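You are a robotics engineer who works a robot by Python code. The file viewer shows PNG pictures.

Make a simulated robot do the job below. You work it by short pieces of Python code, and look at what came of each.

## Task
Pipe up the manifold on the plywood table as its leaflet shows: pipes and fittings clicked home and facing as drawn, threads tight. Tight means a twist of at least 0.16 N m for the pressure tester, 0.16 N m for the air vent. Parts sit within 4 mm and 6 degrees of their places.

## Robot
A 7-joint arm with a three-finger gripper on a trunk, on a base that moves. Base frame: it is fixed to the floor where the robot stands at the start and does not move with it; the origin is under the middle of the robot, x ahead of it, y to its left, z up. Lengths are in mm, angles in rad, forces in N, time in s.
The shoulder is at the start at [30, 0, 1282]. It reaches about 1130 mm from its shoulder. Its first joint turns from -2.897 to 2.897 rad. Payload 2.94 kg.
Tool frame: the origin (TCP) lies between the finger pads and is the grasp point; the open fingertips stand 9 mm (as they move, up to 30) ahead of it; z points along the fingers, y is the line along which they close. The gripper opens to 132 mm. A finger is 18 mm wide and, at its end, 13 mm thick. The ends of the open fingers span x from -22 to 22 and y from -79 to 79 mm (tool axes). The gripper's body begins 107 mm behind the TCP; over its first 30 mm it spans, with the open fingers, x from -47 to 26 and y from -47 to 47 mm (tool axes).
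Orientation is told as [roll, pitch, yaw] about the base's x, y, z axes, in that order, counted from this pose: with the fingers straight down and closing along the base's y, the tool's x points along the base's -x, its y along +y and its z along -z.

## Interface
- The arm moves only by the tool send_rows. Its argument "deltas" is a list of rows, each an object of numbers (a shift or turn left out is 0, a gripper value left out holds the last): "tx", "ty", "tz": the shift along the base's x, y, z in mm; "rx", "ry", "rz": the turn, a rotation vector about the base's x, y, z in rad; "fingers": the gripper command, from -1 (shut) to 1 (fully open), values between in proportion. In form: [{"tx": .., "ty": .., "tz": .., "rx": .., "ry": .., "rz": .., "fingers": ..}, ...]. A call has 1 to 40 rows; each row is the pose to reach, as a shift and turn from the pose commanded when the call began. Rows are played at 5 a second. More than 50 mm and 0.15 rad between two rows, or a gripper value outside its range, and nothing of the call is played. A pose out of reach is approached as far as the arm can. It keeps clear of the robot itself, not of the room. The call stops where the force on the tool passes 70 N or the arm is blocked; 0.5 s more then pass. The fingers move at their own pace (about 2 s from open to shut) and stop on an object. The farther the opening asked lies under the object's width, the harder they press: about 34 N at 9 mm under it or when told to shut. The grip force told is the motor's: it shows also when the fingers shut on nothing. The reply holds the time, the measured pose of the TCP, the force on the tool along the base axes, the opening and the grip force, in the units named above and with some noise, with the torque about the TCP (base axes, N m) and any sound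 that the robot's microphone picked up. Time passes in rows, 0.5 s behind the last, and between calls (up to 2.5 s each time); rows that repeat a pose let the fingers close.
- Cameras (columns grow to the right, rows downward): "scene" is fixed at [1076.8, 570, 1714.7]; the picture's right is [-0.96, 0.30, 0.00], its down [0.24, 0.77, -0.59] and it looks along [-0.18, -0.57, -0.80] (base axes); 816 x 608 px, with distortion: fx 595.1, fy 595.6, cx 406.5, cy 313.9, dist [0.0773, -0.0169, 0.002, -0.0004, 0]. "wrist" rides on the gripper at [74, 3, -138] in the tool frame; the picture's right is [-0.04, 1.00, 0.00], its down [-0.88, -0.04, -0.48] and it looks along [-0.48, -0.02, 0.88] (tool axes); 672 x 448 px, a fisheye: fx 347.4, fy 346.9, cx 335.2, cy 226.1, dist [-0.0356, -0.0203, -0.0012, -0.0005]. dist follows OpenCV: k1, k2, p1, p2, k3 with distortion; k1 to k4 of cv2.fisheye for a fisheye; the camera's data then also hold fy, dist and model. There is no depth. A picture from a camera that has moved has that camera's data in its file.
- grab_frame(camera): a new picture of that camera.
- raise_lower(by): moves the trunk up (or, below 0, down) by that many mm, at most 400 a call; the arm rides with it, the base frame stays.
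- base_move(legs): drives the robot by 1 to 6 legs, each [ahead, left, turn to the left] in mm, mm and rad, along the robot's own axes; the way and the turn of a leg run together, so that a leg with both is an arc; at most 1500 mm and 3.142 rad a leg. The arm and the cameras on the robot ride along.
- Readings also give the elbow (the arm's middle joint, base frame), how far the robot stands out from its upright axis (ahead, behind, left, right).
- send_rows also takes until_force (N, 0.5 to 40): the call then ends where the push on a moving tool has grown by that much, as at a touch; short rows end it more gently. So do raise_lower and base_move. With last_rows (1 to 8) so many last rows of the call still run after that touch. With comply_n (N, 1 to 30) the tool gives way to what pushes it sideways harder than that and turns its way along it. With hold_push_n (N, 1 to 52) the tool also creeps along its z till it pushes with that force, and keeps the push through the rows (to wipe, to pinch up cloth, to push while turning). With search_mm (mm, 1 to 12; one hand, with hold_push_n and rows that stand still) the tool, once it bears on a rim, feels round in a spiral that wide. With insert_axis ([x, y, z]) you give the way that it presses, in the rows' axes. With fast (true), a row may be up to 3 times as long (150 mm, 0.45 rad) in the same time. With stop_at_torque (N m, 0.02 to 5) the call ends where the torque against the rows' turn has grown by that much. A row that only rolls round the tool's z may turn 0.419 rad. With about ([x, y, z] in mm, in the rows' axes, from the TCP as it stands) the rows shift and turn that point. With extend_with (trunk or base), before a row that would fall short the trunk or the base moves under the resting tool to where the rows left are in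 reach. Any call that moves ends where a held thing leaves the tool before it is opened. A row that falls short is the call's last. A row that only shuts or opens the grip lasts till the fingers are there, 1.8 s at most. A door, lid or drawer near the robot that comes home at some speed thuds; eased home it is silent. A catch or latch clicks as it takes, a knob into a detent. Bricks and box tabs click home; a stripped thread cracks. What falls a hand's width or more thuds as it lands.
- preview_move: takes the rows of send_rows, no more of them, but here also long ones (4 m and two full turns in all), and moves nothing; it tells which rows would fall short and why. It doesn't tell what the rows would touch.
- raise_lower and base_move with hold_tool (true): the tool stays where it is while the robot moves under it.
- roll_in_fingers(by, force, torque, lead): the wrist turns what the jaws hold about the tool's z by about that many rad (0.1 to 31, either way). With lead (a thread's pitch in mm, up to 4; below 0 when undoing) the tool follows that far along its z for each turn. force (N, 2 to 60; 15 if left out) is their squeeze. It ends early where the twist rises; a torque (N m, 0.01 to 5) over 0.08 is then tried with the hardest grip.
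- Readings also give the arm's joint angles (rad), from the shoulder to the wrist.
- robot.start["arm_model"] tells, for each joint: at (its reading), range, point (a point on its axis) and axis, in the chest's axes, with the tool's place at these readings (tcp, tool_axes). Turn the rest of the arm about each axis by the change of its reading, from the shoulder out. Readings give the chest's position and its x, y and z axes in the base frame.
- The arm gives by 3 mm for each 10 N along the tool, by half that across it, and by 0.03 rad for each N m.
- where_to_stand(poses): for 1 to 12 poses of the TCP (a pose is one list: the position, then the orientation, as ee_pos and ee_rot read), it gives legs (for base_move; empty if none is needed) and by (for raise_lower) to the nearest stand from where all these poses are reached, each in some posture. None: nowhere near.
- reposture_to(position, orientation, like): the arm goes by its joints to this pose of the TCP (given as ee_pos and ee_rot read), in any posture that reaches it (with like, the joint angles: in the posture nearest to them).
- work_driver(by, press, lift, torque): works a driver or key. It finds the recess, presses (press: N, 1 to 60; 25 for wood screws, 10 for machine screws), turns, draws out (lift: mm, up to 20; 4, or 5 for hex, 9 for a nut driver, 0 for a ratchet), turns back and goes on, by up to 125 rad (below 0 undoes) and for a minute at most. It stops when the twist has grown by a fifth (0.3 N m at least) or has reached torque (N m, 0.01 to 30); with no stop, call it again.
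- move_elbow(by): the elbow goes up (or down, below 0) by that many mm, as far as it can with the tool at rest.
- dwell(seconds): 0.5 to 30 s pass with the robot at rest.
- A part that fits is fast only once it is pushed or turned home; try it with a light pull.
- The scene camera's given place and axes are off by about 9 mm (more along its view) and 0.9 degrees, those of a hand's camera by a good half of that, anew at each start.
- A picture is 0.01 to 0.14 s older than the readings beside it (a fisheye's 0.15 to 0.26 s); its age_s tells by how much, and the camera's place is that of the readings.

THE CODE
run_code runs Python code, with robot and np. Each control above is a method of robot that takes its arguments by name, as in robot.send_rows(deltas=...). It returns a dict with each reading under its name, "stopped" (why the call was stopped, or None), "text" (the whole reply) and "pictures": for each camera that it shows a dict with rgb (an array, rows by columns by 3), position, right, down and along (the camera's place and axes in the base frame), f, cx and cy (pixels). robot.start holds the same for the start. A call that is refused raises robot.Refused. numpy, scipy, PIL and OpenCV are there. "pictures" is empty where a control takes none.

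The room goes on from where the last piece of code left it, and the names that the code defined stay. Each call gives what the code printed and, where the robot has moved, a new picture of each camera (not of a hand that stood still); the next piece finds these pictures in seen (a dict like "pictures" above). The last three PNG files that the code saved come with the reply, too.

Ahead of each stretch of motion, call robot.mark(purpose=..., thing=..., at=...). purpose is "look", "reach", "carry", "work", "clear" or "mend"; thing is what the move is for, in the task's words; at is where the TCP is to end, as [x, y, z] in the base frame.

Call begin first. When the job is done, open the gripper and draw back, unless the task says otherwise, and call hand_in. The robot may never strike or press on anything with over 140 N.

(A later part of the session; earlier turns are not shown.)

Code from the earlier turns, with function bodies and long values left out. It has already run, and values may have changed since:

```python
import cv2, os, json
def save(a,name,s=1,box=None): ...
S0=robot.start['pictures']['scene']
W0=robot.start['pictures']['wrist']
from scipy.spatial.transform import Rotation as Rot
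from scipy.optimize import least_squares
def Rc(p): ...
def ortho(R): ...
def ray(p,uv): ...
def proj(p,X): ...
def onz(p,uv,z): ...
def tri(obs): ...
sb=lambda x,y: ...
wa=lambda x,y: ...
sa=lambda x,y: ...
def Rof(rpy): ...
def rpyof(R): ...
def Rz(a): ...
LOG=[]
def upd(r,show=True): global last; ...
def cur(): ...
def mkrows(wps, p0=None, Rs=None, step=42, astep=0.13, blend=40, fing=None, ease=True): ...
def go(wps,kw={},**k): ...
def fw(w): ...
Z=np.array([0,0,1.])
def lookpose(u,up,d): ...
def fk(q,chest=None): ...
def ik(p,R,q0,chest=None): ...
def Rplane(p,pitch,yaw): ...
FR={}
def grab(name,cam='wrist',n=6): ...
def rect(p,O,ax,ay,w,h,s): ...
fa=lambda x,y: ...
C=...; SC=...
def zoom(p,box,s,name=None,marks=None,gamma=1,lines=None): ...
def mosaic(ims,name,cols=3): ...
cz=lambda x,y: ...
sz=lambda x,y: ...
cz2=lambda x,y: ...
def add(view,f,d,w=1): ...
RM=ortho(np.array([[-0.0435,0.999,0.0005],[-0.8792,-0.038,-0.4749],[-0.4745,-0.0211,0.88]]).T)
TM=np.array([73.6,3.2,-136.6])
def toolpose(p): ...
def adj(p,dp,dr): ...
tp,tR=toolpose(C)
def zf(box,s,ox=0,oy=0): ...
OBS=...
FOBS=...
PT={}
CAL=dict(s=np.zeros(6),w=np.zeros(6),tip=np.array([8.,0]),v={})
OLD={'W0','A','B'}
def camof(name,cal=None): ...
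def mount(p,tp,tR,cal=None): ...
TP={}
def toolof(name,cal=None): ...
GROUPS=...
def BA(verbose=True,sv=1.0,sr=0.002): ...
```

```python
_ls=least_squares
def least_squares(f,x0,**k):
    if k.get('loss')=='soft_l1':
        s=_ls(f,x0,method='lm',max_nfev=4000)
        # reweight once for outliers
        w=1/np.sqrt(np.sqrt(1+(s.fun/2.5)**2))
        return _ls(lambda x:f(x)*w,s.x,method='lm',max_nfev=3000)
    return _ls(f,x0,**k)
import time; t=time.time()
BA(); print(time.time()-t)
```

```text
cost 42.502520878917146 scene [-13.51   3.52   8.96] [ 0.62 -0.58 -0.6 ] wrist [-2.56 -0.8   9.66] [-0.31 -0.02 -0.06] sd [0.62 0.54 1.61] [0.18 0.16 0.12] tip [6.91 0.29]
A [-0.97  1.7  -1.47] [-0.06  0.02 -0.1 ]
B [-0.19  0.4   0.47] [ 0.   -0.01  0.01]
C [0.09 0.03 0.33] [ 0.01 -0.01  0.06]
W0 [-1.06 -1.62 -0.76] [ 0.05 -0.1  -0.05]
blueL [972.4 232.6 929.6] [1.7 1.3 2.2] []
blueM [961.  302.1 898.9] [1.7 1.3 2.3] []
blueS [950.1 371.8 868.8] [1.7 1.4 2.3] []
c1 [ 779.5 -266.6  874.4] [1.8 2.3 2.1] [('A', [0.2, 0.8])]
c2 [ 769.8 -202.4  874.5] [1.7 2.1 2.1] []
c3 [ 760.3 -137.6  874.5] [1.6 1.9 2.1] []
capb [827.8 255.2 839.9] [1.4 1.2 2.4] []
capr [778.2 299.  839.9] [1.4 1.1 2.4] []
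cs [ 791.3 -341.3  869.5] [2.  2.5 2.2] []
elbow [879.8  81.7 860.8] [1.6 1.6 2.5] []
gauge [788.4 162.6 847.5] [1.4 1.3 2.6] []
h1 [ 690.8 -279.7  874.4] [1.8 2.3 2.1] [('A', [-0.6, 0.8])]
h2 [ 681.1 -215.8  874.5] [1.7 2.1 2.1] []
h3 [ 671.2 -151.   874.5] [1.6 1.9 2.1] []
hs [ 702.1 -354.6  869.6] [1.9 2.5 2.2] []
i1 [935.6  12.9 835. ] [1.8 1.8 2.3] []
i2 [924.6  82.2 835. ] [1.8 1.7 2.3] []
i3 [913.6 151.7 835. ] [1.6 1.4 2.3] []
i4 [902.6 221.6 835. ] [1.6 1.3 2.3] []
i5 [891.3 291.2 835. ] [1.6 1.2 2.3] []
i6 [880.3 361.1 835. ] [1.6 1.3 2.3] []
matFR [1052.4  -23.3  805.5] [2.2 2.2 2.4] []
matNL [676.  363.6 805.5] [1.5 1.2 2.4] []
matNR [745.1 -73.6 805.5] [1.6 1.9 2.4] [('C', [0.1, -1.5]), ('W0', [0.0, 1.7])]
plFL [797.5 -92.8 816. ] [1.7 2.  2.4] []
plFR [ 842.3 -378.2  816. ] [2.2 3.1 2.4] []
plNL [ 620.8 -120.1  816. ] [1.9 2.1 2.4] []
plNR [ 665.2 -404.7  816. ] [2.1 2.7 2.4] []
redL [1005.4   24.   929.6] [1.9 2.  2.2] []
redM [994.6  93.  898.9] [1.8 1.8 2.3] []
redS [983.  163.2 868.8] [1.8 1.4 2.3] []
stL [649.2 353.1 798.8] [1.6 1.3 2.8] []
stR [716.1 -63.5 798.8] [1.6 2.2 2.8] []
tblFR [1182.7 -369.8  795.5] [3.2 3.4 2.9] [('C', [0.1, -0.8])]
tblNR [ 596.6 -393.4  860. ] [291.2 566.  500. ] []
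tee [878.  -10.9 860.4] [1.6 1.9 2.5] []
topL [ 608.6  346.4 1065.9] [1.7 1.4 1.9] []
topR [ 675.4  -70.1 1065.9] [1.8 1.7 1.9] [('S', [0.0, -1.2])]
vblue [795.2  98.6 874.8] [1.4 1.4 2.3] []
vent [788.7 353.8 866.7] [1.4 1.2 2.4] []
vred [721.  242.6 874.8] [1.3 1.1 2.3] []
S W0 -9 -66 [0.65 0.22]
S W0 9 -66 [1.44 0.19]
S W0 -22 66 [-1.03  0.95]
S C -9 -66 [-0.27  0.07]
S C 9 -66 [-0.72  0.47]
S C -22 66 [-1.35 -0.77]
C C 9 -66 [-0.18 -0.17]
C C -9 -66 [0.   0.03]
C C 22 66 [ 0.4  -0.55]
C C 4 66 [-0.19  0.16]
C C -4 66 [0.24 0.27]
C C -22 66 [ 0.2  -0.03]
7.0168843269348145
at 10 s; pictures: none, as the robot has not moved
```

```python
OBS=[o for o in OBS if o[1]!='tblNR']
TH=0.148
U=np.array([-np.sin(TH),np.cos(TH),0]); V=np.array([np.cos(TH),np.sin(TH),0])
def Rd(psi): return Rof([0,0,psi])
def now():
    p=robot.grab_frame(camera='wrist')['pictures']['wrist']; return toolpose(p)
def cur(): return now()
def snap(name,n=4,scene=True):
    grab(name,'wrist',n)
    if scene: grab('s'+name,'scene',n)
    tp,tR=toolof(name); print(name,'tool',tp,np.round(rpyof(tR),4).tolist())
    return camof(name)
def circ(c,r,n=48,ax=None):
    a=np.linspace(0,2*np.pi,n+1); e1,e2=(np.array([1.,0,0]),np.array([0,1.,0])) if ax is None else ax
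    return np.array(c)+r*(np.cos(a)[:,None]*e1+np.sin(a)[:,None]*e2)
PSI=TH+np.pi/2
tgt=np.r_[PT['vent'][:2],925]
robot.mark(purpose='reach',thing='air vent',at=[tgt[0],tgt[1],856])
r=go([(tgt,Rd(PSI))],fing=(fw(60),0),astep=.145); print(r['joint angles'])
D=snap('D')
zoom(D,(0,0,672,448),2.5,'a.png',marks=[proj(D,PT[k]) for k in PT])
zoom(camof('sD'),(480,380,700,600),6,'b.png')
```

```text
t 13.4 pos [791.3, 353.8, 923.5] rot [0.004, 0.004, 1.724] F [0.2, 0.2, -1.1] T [0.02, 0.0, -0.03] w 59.7 ff 0.1 stopped: None
   extra {"joints allow a turn about the tool's z of": [4.014, -1.745]}
[-0.572, 0.768, 0.337, 1.414, -0.002, 0.621, -1.148]
D tool [792.21 354.2  924.01] [0.0043, 0.003, 1.7216]
at 13 s; pictures: scene, wrist, a.png, b.png
```

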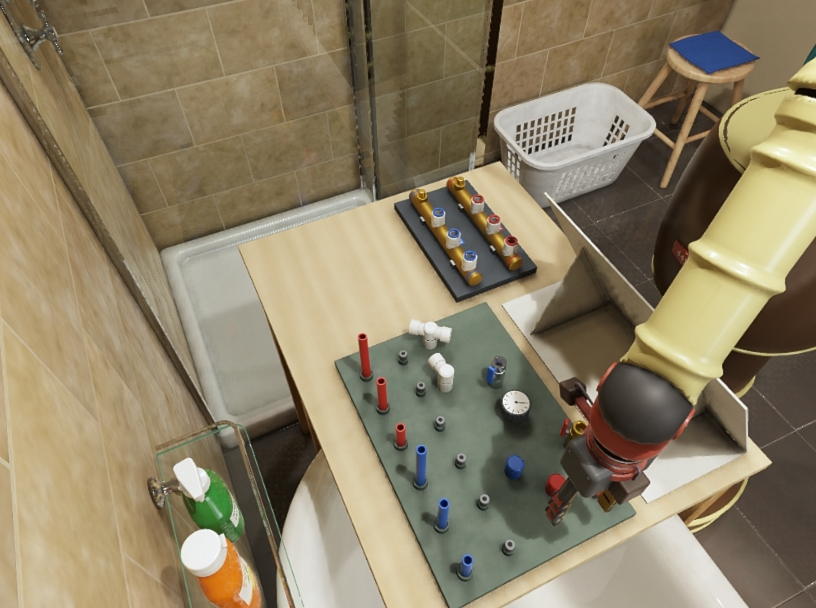

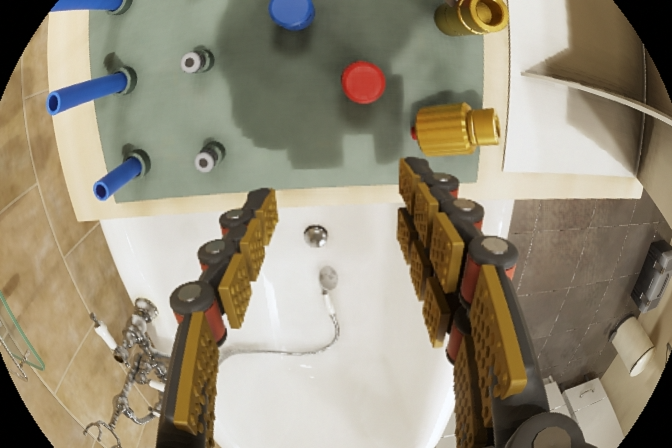

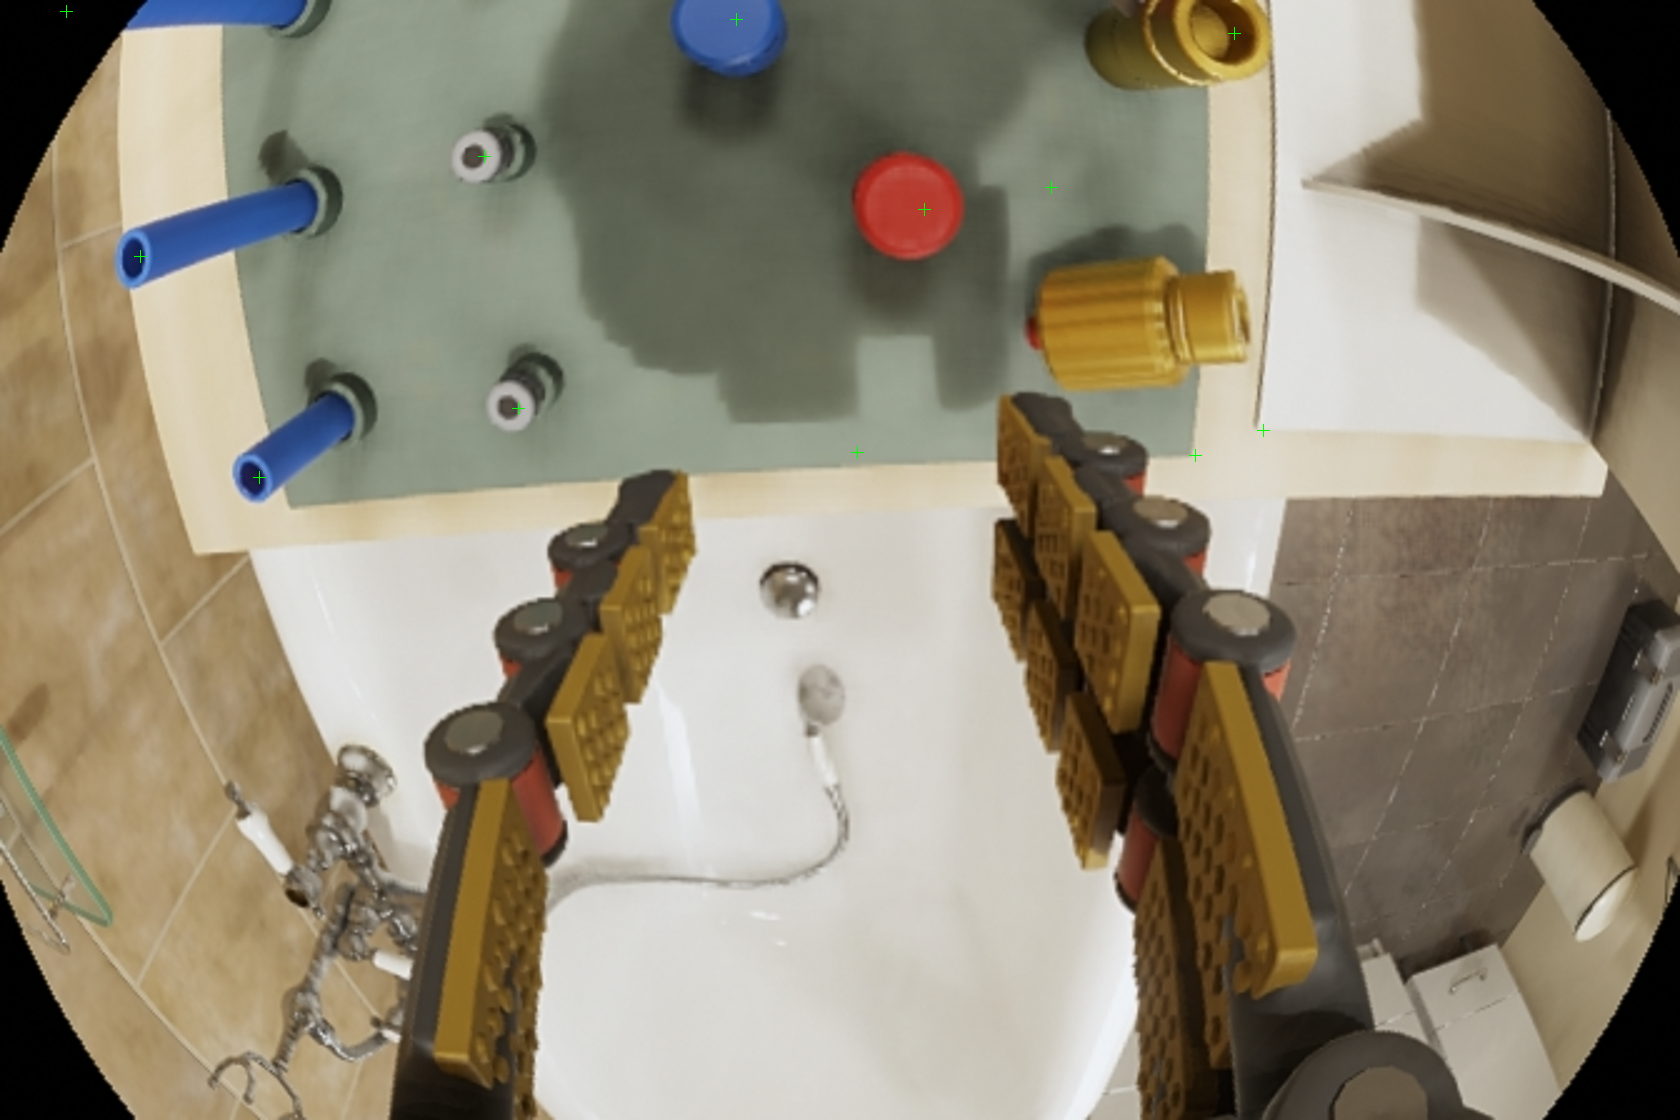

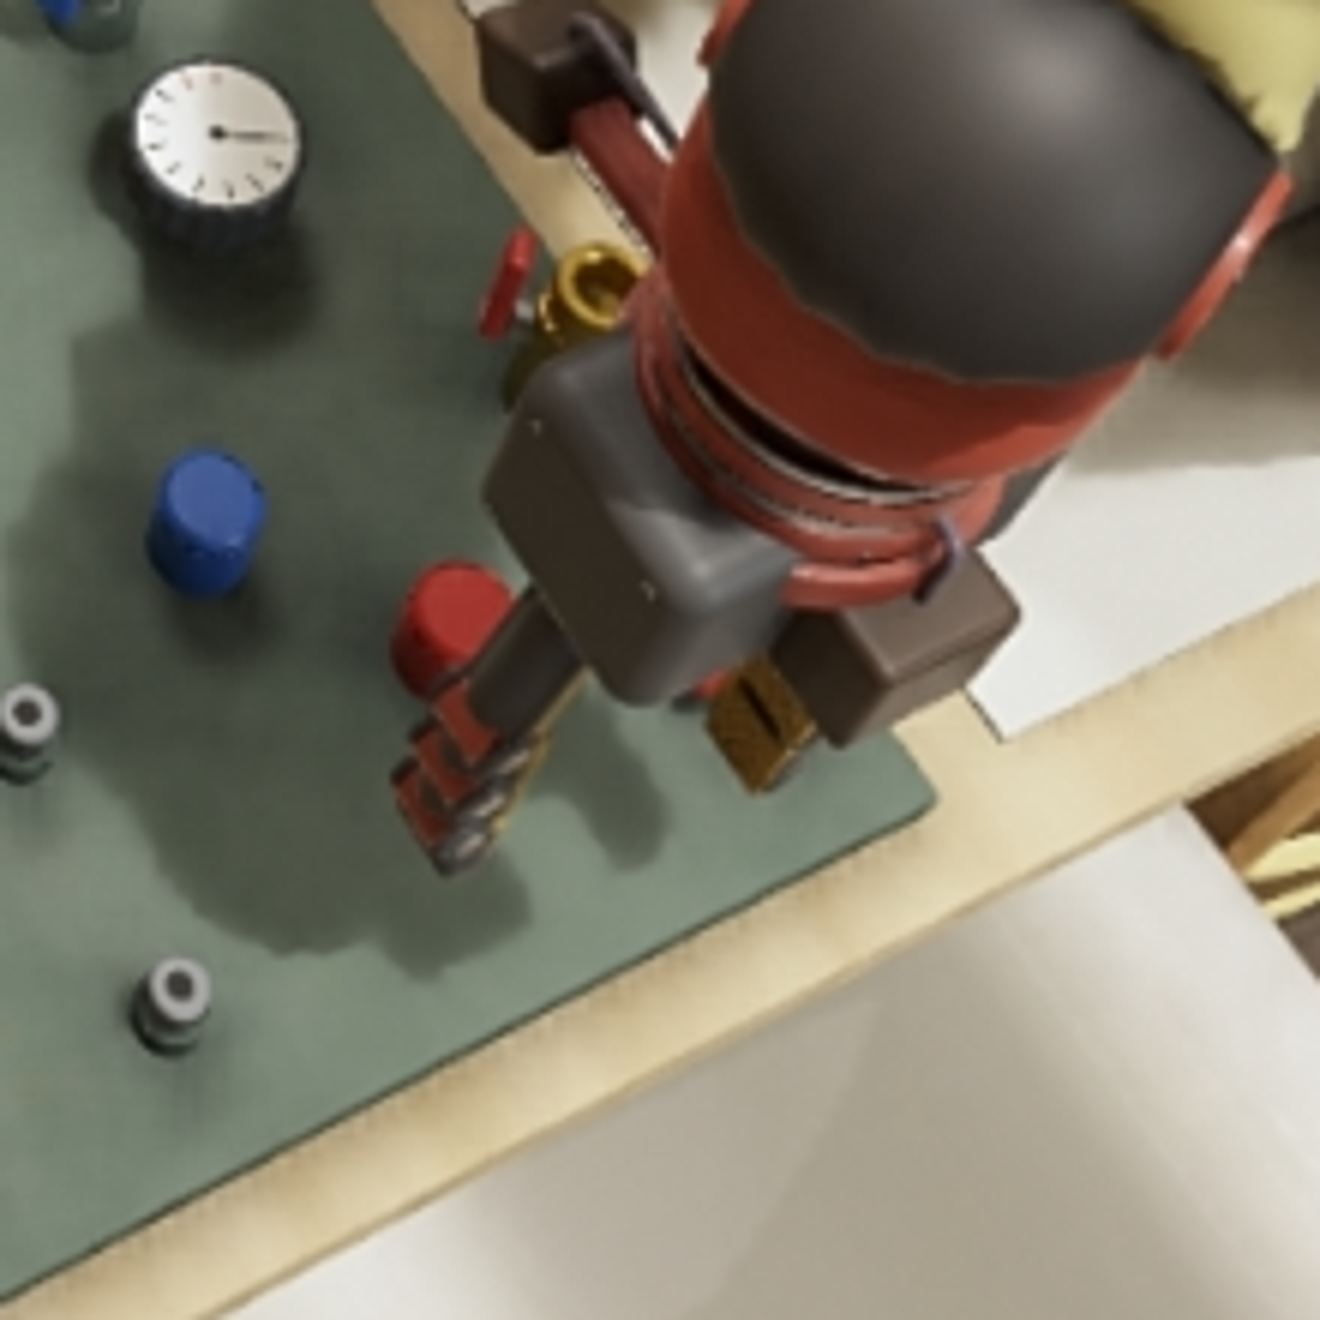

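```python
print(LOG[-1]['text'])
D2=grab('D2'); print(np.abs(D2['rgb'].astype(float)-FR['D']['rgb'])[90:170,400:510].mean())
zoom(FR['D'],(330,0,660,220),5,'a.png')
zoom(FR['D'],(30,0,330,240),5,'b.png')
zoom(FR['D'],(230,140,450,280),7,'c.png')
```

```text
time: 13.4
ee_pos: [791.3, 353.8, 923.5]
ee_rot: [0.004, 0.004, 1.724]
force: [0.2, 0.2, -1.1]
torque: [0.02, 0.0, -0.03]
width: 59.7
finger_force: 0.1
joint angles: [-0.572, 0.768, 0.337, 1.414, -0.002, 0.621, -1.148]
elbow: [557.5, 201.0, 1508.3]
joints allow a turn about the tool's z of: [4.014, -1.745]
trunk travel left (down, up): [-348.0, 192.0]
robot x, y, heading: [208.4, -2.3, -0.003]
stands out: [648.0, 284.0, 420.0, 270.0]
chest position: [215.6, 5.9, 1283.5]
chest axes: [[1.0, -0.0023, -0.0054], [0.0023, 1.0, -0.0041], [0.0054, 0.0041, 1.0]]
6.23689393939394
at 13 s; pictures: a.png, b.png, c.png
```

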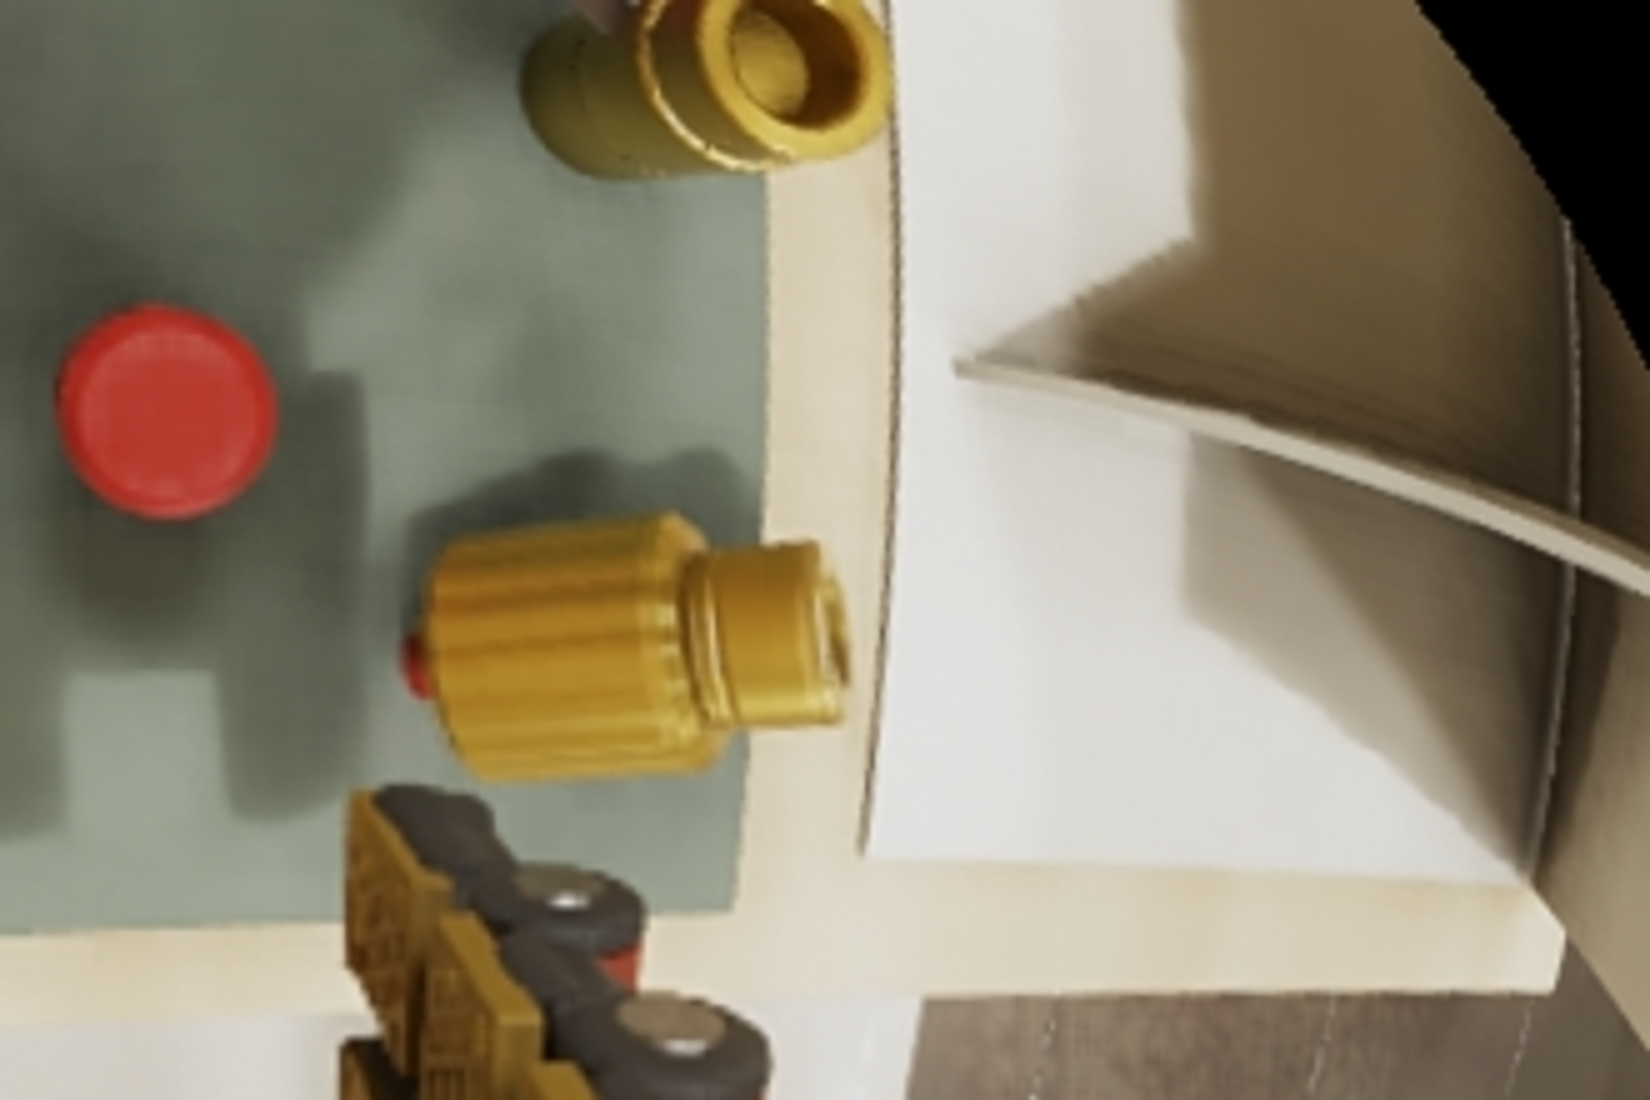

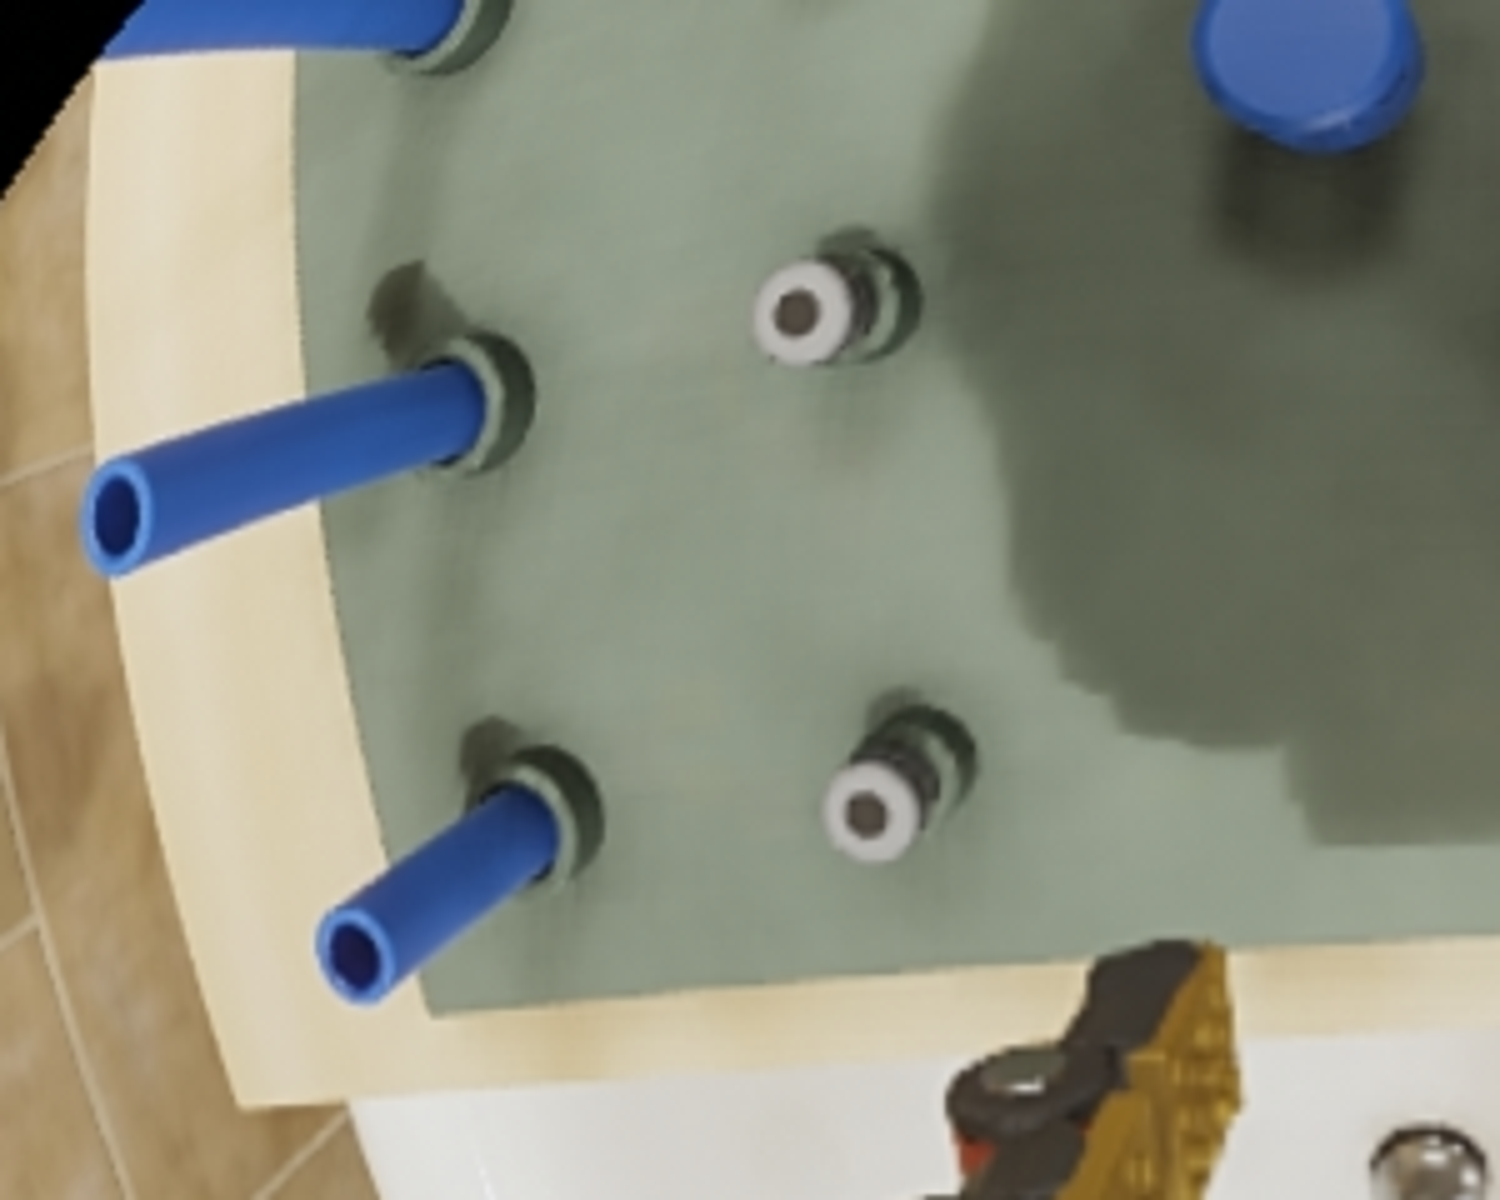

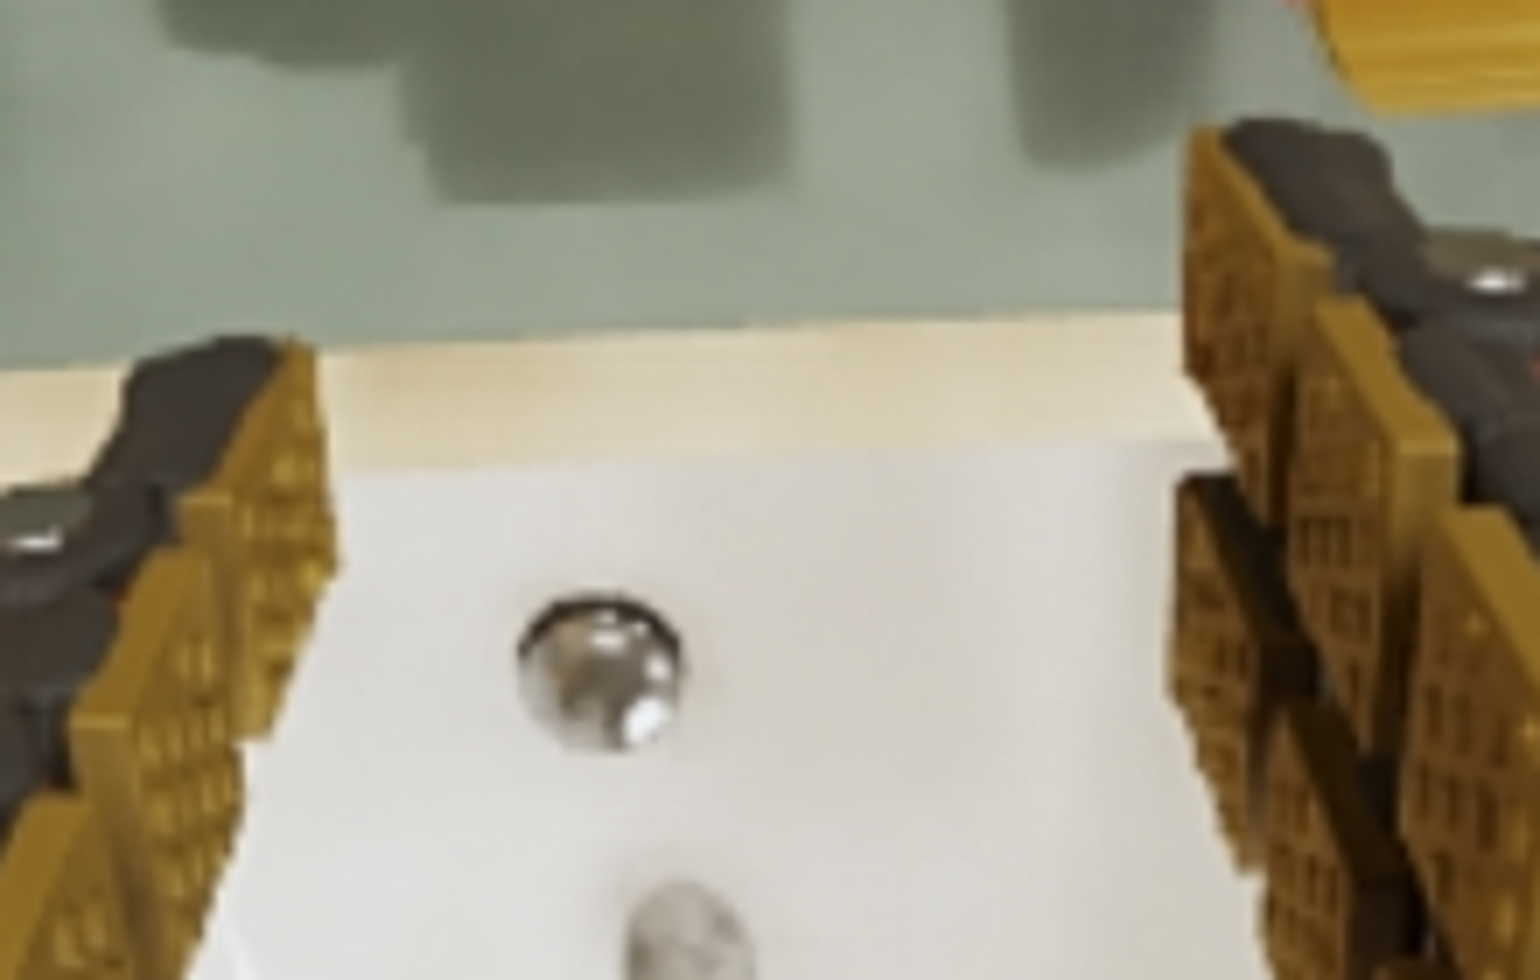

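```python
D3=grab('D3')
mosaic([zoom(FR[k],(390,80,520,180),5) for k in ('D','D2','D3')],'a.png',3)
add('D',zf((30,0),5),dict(i5=(796,313),i6=(866,815),blueM=(117,516),blueS=(355,952)))
add('D',zf((330,0),5),dict(capr=(167,411),vred=(793,62),matNL=(735,912),stL=(864,855)))
BA()
Dc=camof('D'); tp,tR=toolof('D')
def ontool(cam,tp,tR,uv,axis,val):
    o=tR.T@(cam['position']-tp); d=tR.T@ray(cam,uv); return o+d*(val-o[axis])/d[axis]
z7=zf((230,140),7)
for uv,x in (((312,345),9),((340,570),-9),((1190,132),22),((1186,375),4),((1178,482),-4),((1170,690),-22)):
    print(ontool(Dc,tp,tR,z7(*uv),0,x),ontool(Dc,tp,tR,z7(*uv),1,30 if uv[0]>800 else -30))
```

```text
cost 50.56622390851995 scene [-15.21   3.82   7.62] [ 0.65 -0.57 -0.5 ] wrist [-2.48 -0.3   9.94] [-0.37 -0.15 -0.03] sd [0.55 0.5  1.56] [0.14 0.14 0.11] tip [7.09 0.31]
A [-0.17  1.68 -1.13] [-0.02  0.02 -0.08]
B [-0.1   0.28  0.94] [ 0.01 -0.01  0.  ]
C [1.27 0.17 0.44] [ 0.02 -0.01  0.06]
D [-1.32 -0.12 -0.26] [-0.   -0.05 -0.02]
W0 [-1.03 -1.76 -0.22] [ 0.13 -0.12 -0.06]
blueL [974.2 232.1 929.4] [1.2 1.  2. ] []
blueM [962.9 301.8 898.5] [1.2 0.9 1.8] []
blueS [952.1 371.4 868.1] [1.2 1.  1.9] []
c1 [ 780.4 -267.2  874.7] [1.6 2.  1.9] [('A', [0.2, 0.8])]
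c2 [ 770.7 -202.9  874.8] [1.5 1.9 1.9] []
c3 [ 761.3 -138.   874.8] [1.4 1.7 1.8] []
capb [829.5 254.8 838.9] [1.  0.9 2. ] []
capr [780.5 298.5 838.9] [0.9 0.8 2. ] []
cs [ 792.1 -342.   869.9] [1.8 2.2 1.9] []
elbow [881.3  81.1 860.5] [1.2 1.4 2.2] []
gauge [789.8 162.2 847.1] [1.  1.1 2.3] []
h1 [ 691.5 -280.1  874.7] [1.6 2.  1.9] [('A', [-0.6, 0.8])]
h2 [ 681.9 -216.1  874.8] [1.5 1.8 1.8] []
h3 [ 672.1 -151.3  874.8] [1.4 1.7 1.8] []
hs [ 702.8 -355.1  870. ] [1.8 2.2 1.9] []
i1 [937.1  11.9 834.6] [1.4 1.5 1.9] []
i2 [926.2  81.4 834.6] [1.4 1.4 1.9] []
i3 [915.3 151.  834.6] [1.2 1.1 1.9] []
i4 [904.3 221.1 834.6] [1.1 1.  1.9] []
i5 [893.2 290.8 834.6] [1.  0.9 1.9] []
i6 [882.2 360.8 834.6] [1.  0.9 1.9] []
matFR [1054.   -24.   806.1] [1.7 1.9 2. ] []
matNL [677.2 363.7 806.1] [1.  0.9 2. ] []
matNR [746.3 -73.8 806.1] [1.3 1.6 2. ] [('C', [0.0, -1.4]), ('W0', [0.2, 1.8])]
plFL [798.6 -93.3 816.3] [1.4 1.7 2.1] []
plFR [ 843.1 -379.3  816.3] [2.  2.8 2.1] []
plNL [ 621.9 -120.2  816.3] [1.6 1.9 2.1] []
plNR [ 665.8 -405.3  816.3] [2.  2.4 2.1] []
redL [1006.9   22.9  929.4] [1.5 1.7 2. ] []
redM [996.2  92.1 898.5] [1.4 1.5 1.9] []
redS [984.9 162.4 868.1] [1.3 1.2 1.9] []
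stL [650.6 353.  797.5] [1.1 0.9 2.2] []
stR [717.1 -64.9 797.6] [1.3 1.8 2.2] []
tblFR [1183.9 -371.1  796.4] [2.8 3.  2.6] [('C', [0.1, -0.8])]
tee [879.3 -11.6 860.3] [1.3 1.7 2.3] []
topL [ 610.4  347.  1066.2] [1.5 1.3 1.8] []
topR [ 676.3  -70.3 1066.2] [1.8 1.6 1.8] [('S', [0.0, -1.3])]
vblue [796.5  98.  874.2] [1.  1.2 1.9] []
vent [790.5 353.8 866.1] [0.9 0.9 2.1] []
vred [722.5 242.9 874.2] [0.9 0.8 1.9] []
S W0 -9 -66 [0.67 0.25]
S W0 9 -66 [1.45 0.21]
S W0 -22 66 [-0.87  0.78]
S C -9 -66 [-0.08  0.13]
S C 9 -66 [-0.58  0.51]
S C -22 66 [-1.   -0.99]
C C 9 -66 [-0.43 -0.11]
C C -9 -66 [-0.18  0.03]
C C 22 66 [ 0.28 -0.69]
C C 4 66 [-0.28  0.06]
C C -4 66 [0.17 0.19]
C C -22 66 [ 0.16 -0.09]
[  9.   -29.88  26.69] [  8.77 -30.    27.26]
[ -9.   -30.14  27.45] [ -8.67 -30.    26.82]
[22.   30.17 26.43] [22.3  30.   25.48]
[ 4.   30.48 27.08] [ 5.18 30.   24.38]
[-4.  30.1 26.5] [-3.73 30.   25.95]
[-22.    30.47  27.93] [-20.41  30.    25.29]
at 13 s; pictures: a.png
```

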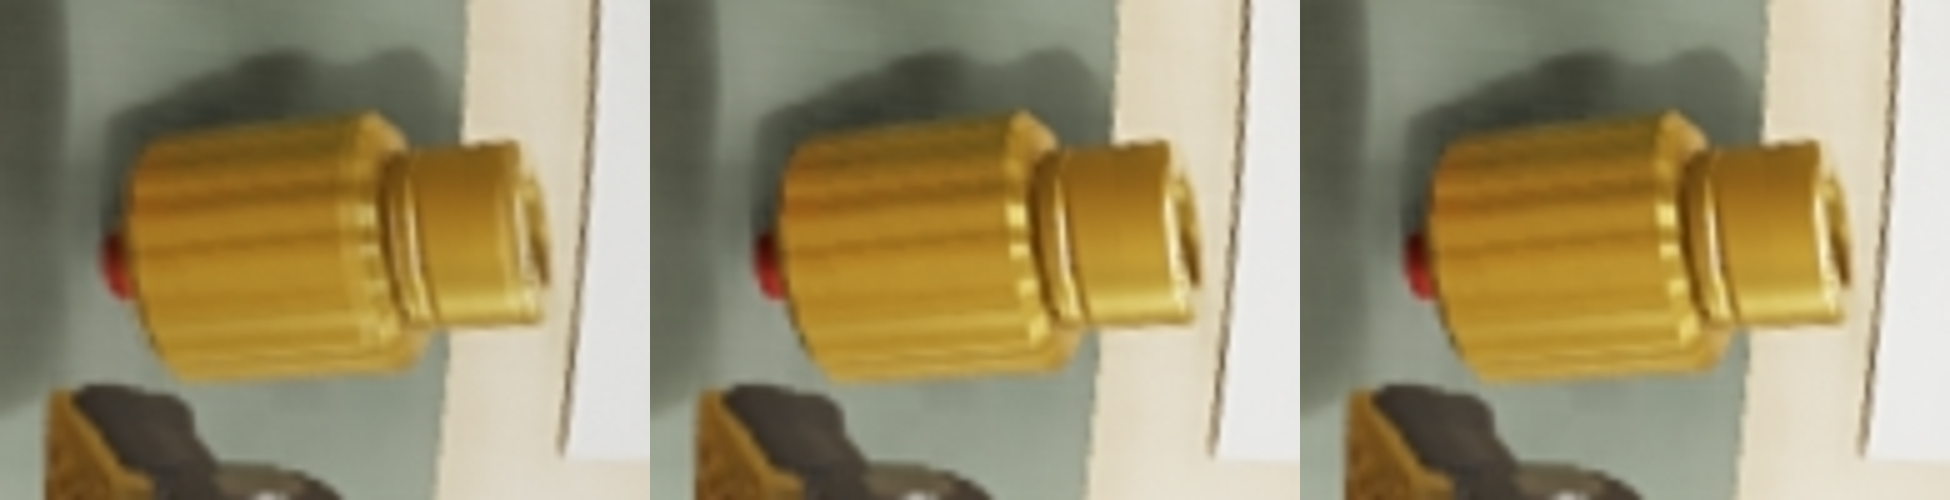

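```python
Dc=camof('D3'); CAL['v']['D3']=CAL['v']['D']; Dc=camof('D3')
z5=zf((390,80),5,1300)
def raydist(cam,uv,c,a):
    d=ray(cam,uv); n=np.cross(d,a); n/=np.linalg.norm(n); return (cam['position']-c)@n
sil=[((1470,142),1,0),((1560,126),1,0),((1665,112),1,0),((1490,383),-1,0),((1590,379),-1,0),((1690,372),-1,0),((1725,150),1,1),((1805,141),1,1),((1740,327),-1,1),((1835,323),-1,1)]
def f(x):
    c=np.array([710,x[0],805.5+x[2]]); a=np.array([np.cos(x[1]),np.sin(x[1]),0])
    return [abs(raydist(Dc,z5(*uv),c,a))-x[2+k] for uv,s,k in sil]
s=_ls(f,[325,.15,18,12]); print(s.x,s.fun)
vc=np.array([710,s.x[0],805.5+s.x[2]]); va=np.array([np.cos(s.x[1]),np.sin(s.x[1]),0]); vb=np.cross(Z,va)
for nm,uv in dict(top1=(1455,150),top2=(1480,382),sh1=(1675,110),sh2=(1710,368),n1=(1815,140),n2=(1843,320),pip1=(1412,236),pip2=(1420,297)).items():
    X=onz(Dc,z5(*uv),vc[2]); print(nm,(X-vc)@va,(X-vc)@vb)
```

```text
[321.28   0.27  17.68  13.02] [-1.    0.1   0.97 -0.91  0.14  0.68 -0.36  0.27 -0.29  0.37]
top1 25.334478441064938 -16.067249648120697
top2 24.707523130568163 17.389536317355432
sh1 -6.921238285470486 -19.141668479582574
sh2 -10.320845652702618 19.152210372107387
n1 -28.63231778005981 -13.641522173288758
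n2 -32.43710232269605 13.728666513090333
pip1 32.51748822334615 -4.712720684862929
pip2 32.24080185618681 4.0419446797670595
at 13 s; pictures: none, as the robot has not moved
```

```python
from scipy.ndimage import map_coordinates, gaussian_filter
def axes_of(a):
    a=a/np.linalg.norm(a); e1=np.cross(a,[0.3,0.5,0.81]); e1/=np.linalg.norm(e1); return e1,np.cross(a,e1)
def hull_lines(cam,c,a,prof):
    out=[]; ax=axes_of(a)
    for (h0,r0),(h1,r1) in zip(prof[:-1],prof[1:]):
        if abs(h1-h0)<1e-6: continue
        P=np.r_[proj(cam,circ(c+a*h0,r0,64,ax)),proj(cam,circ(c+a*h1,r1,64,ax))].astype(np.float32)
        H=cv2.convexHull(P)[:,0]; out.append(np.r_[H,H[:1]])
    return out
def render(cam,c,a,prof,box,s=4):
    M=np.zeros((int((box[3]-box[1])*s),int((box[2]-box[0])*s)),np.uint8)
    for H in hull_lines(cam,c,a,prof):
        cv2.fillPoly(M,[np.round((((H-box[:2])+.5)*s-.5)*16).astype(np.int32)],255,cv2.LINE_AA,4)
    return cv2.resize(M,(box[2]-box[0],box[3]-box[1]),interpolation=cv2.INTER_AREA)/255.
def goldmask(im):
    im=im.astype(float); return np.clip(((im[...,0]-im[...,2])/(im[...,0]+im[...,2]+1)-.18)/.25,0,1)
Sc=camof('S'); bS=np.array([548,495,592,542]); bD=np.array([404,95,510,160])
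mS=goldmask(Sc['rgb'][bS[1]:bS[3],bS[0]:bS[2]]); mD=goldmask(Dc['rgb'][bD[1]:bD[3],bD[0]:bD[2]])
def vprof(x): return [(0,x[0]),(x[1],x[0]),(x[1]+.01,x[0]-1),(x[2],x[3]),(x[4],x[5]),(x[4],4.7),(x[6],4.7)]
def vpose(x):
    a=np.array([np.cos(x[9])*np.cos(x[10]),np.sin(x[9])*np.cos(x[10]),np.sin(x[10])])
    return np.array([x[7],x[8],805.5+x[3]*np.cos(x[10])-x[2]*np.sin(x[10])]),a
def f(x):
    c,a=vpose(x)
    r1=(gaussian_filter(render(Dc,c,a,vprof(x),bD),.7)-mD).ravel()
    r2=(gaussian_filter(render(Sc,np.r_[x[11:13],805.5],Z,vprof(x),bS),.7)-mS).ravel()
    return np.r_[r1,r2,(x[6]-60.6)/2,(x[11:13]-PT['vent'][:2])/.3]
x0=np.array([13,17,23,18.5,55,17,61,680,313,.27,-.02,*PT['vent'][:2]])
def jac(f,st):
    def J(x):
        return np.array([(f(x+np.eye(len(x))[i]*st[i])-f(x-np.eye(len(x))[i]*st[i]))/(2*st[i]) for i in range(len(x))]).T
    return J
s=_ls(f,x0,jac=jac(f,[.3]*9+[.01,.01,.3,.3]),max_nfev=25,x_scale='jac'); vx=s.x; print(vx,s.cost); vc,va=vpose(vx); print(vc,va)
mosaic([zoom(Dc,(390,80,520,180),7,lines=hull_lines(Dc,vc,va,vprof(vx))),zoom(Sc,(540,490,600,545),12,lines=hull_lines(Sc,np.r_[vx[11:13],805.5],Z,vprof(vx)))],'a.png',2)
```

```text
[ 12.91  18.3   22.48  17.95  53.33  16.59  61.63 683.59 315.17   0.21
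   0.2  789.95 353.44] 82.29895006515524
[683.59 315.17 818.67] [0.96 0.2  0.2 ]
at 13 s; pictures: a.png
```

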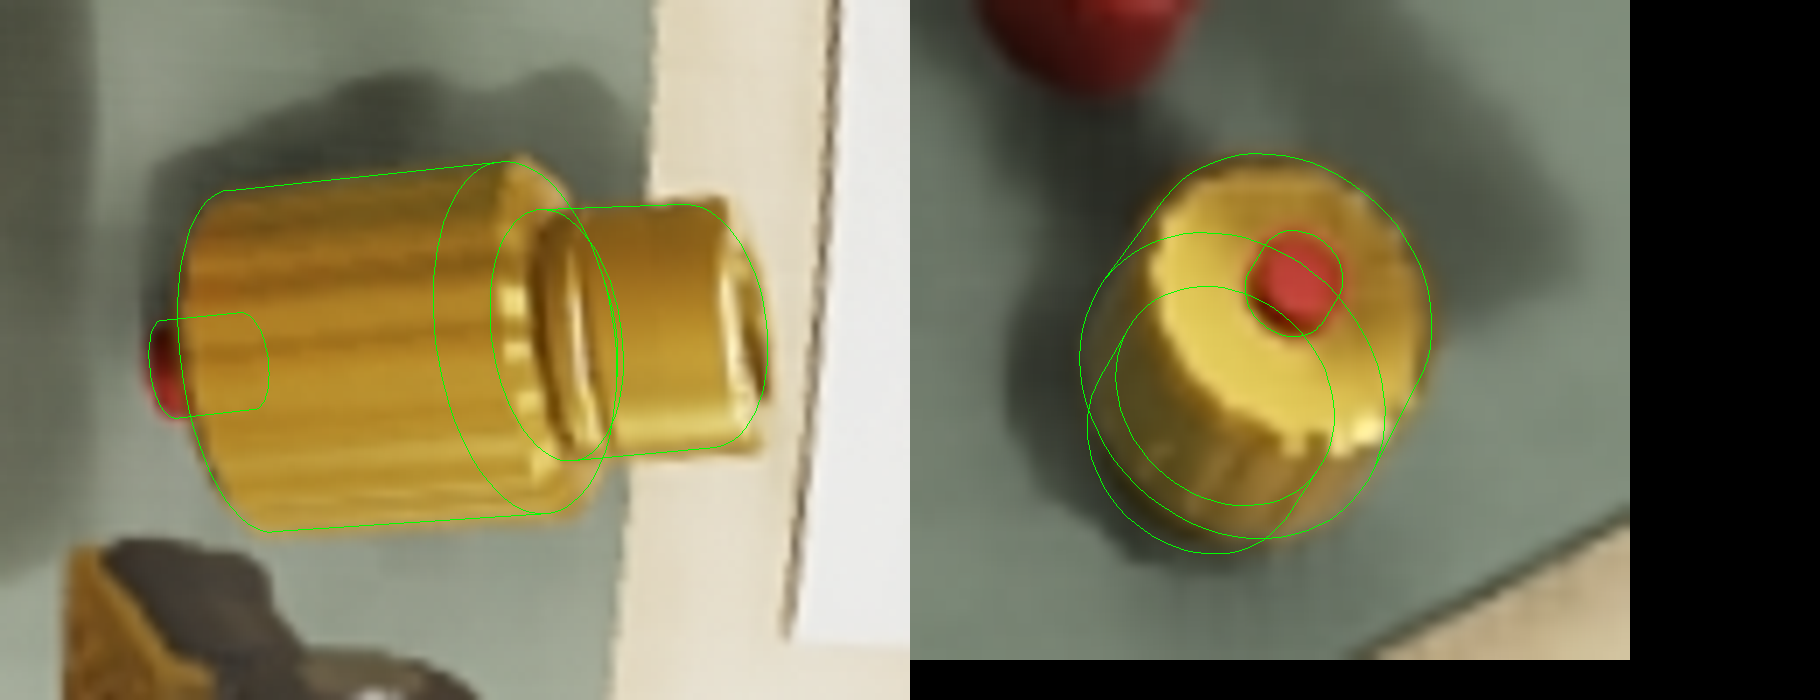

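```python
D4=grab('D4',n=10); sD4=grab('sD4','scene',6)
zoom(D4,(395,85,515,170),13,'a.png')
zoom(sD4,(560,440,660,540),10,'b.png',marks=[proj(camof('sD4'),[710,321,823])])
print(robot.dwell.__doc__)
```

```text
None
at 13 s; pictures: a.png, b.png
```

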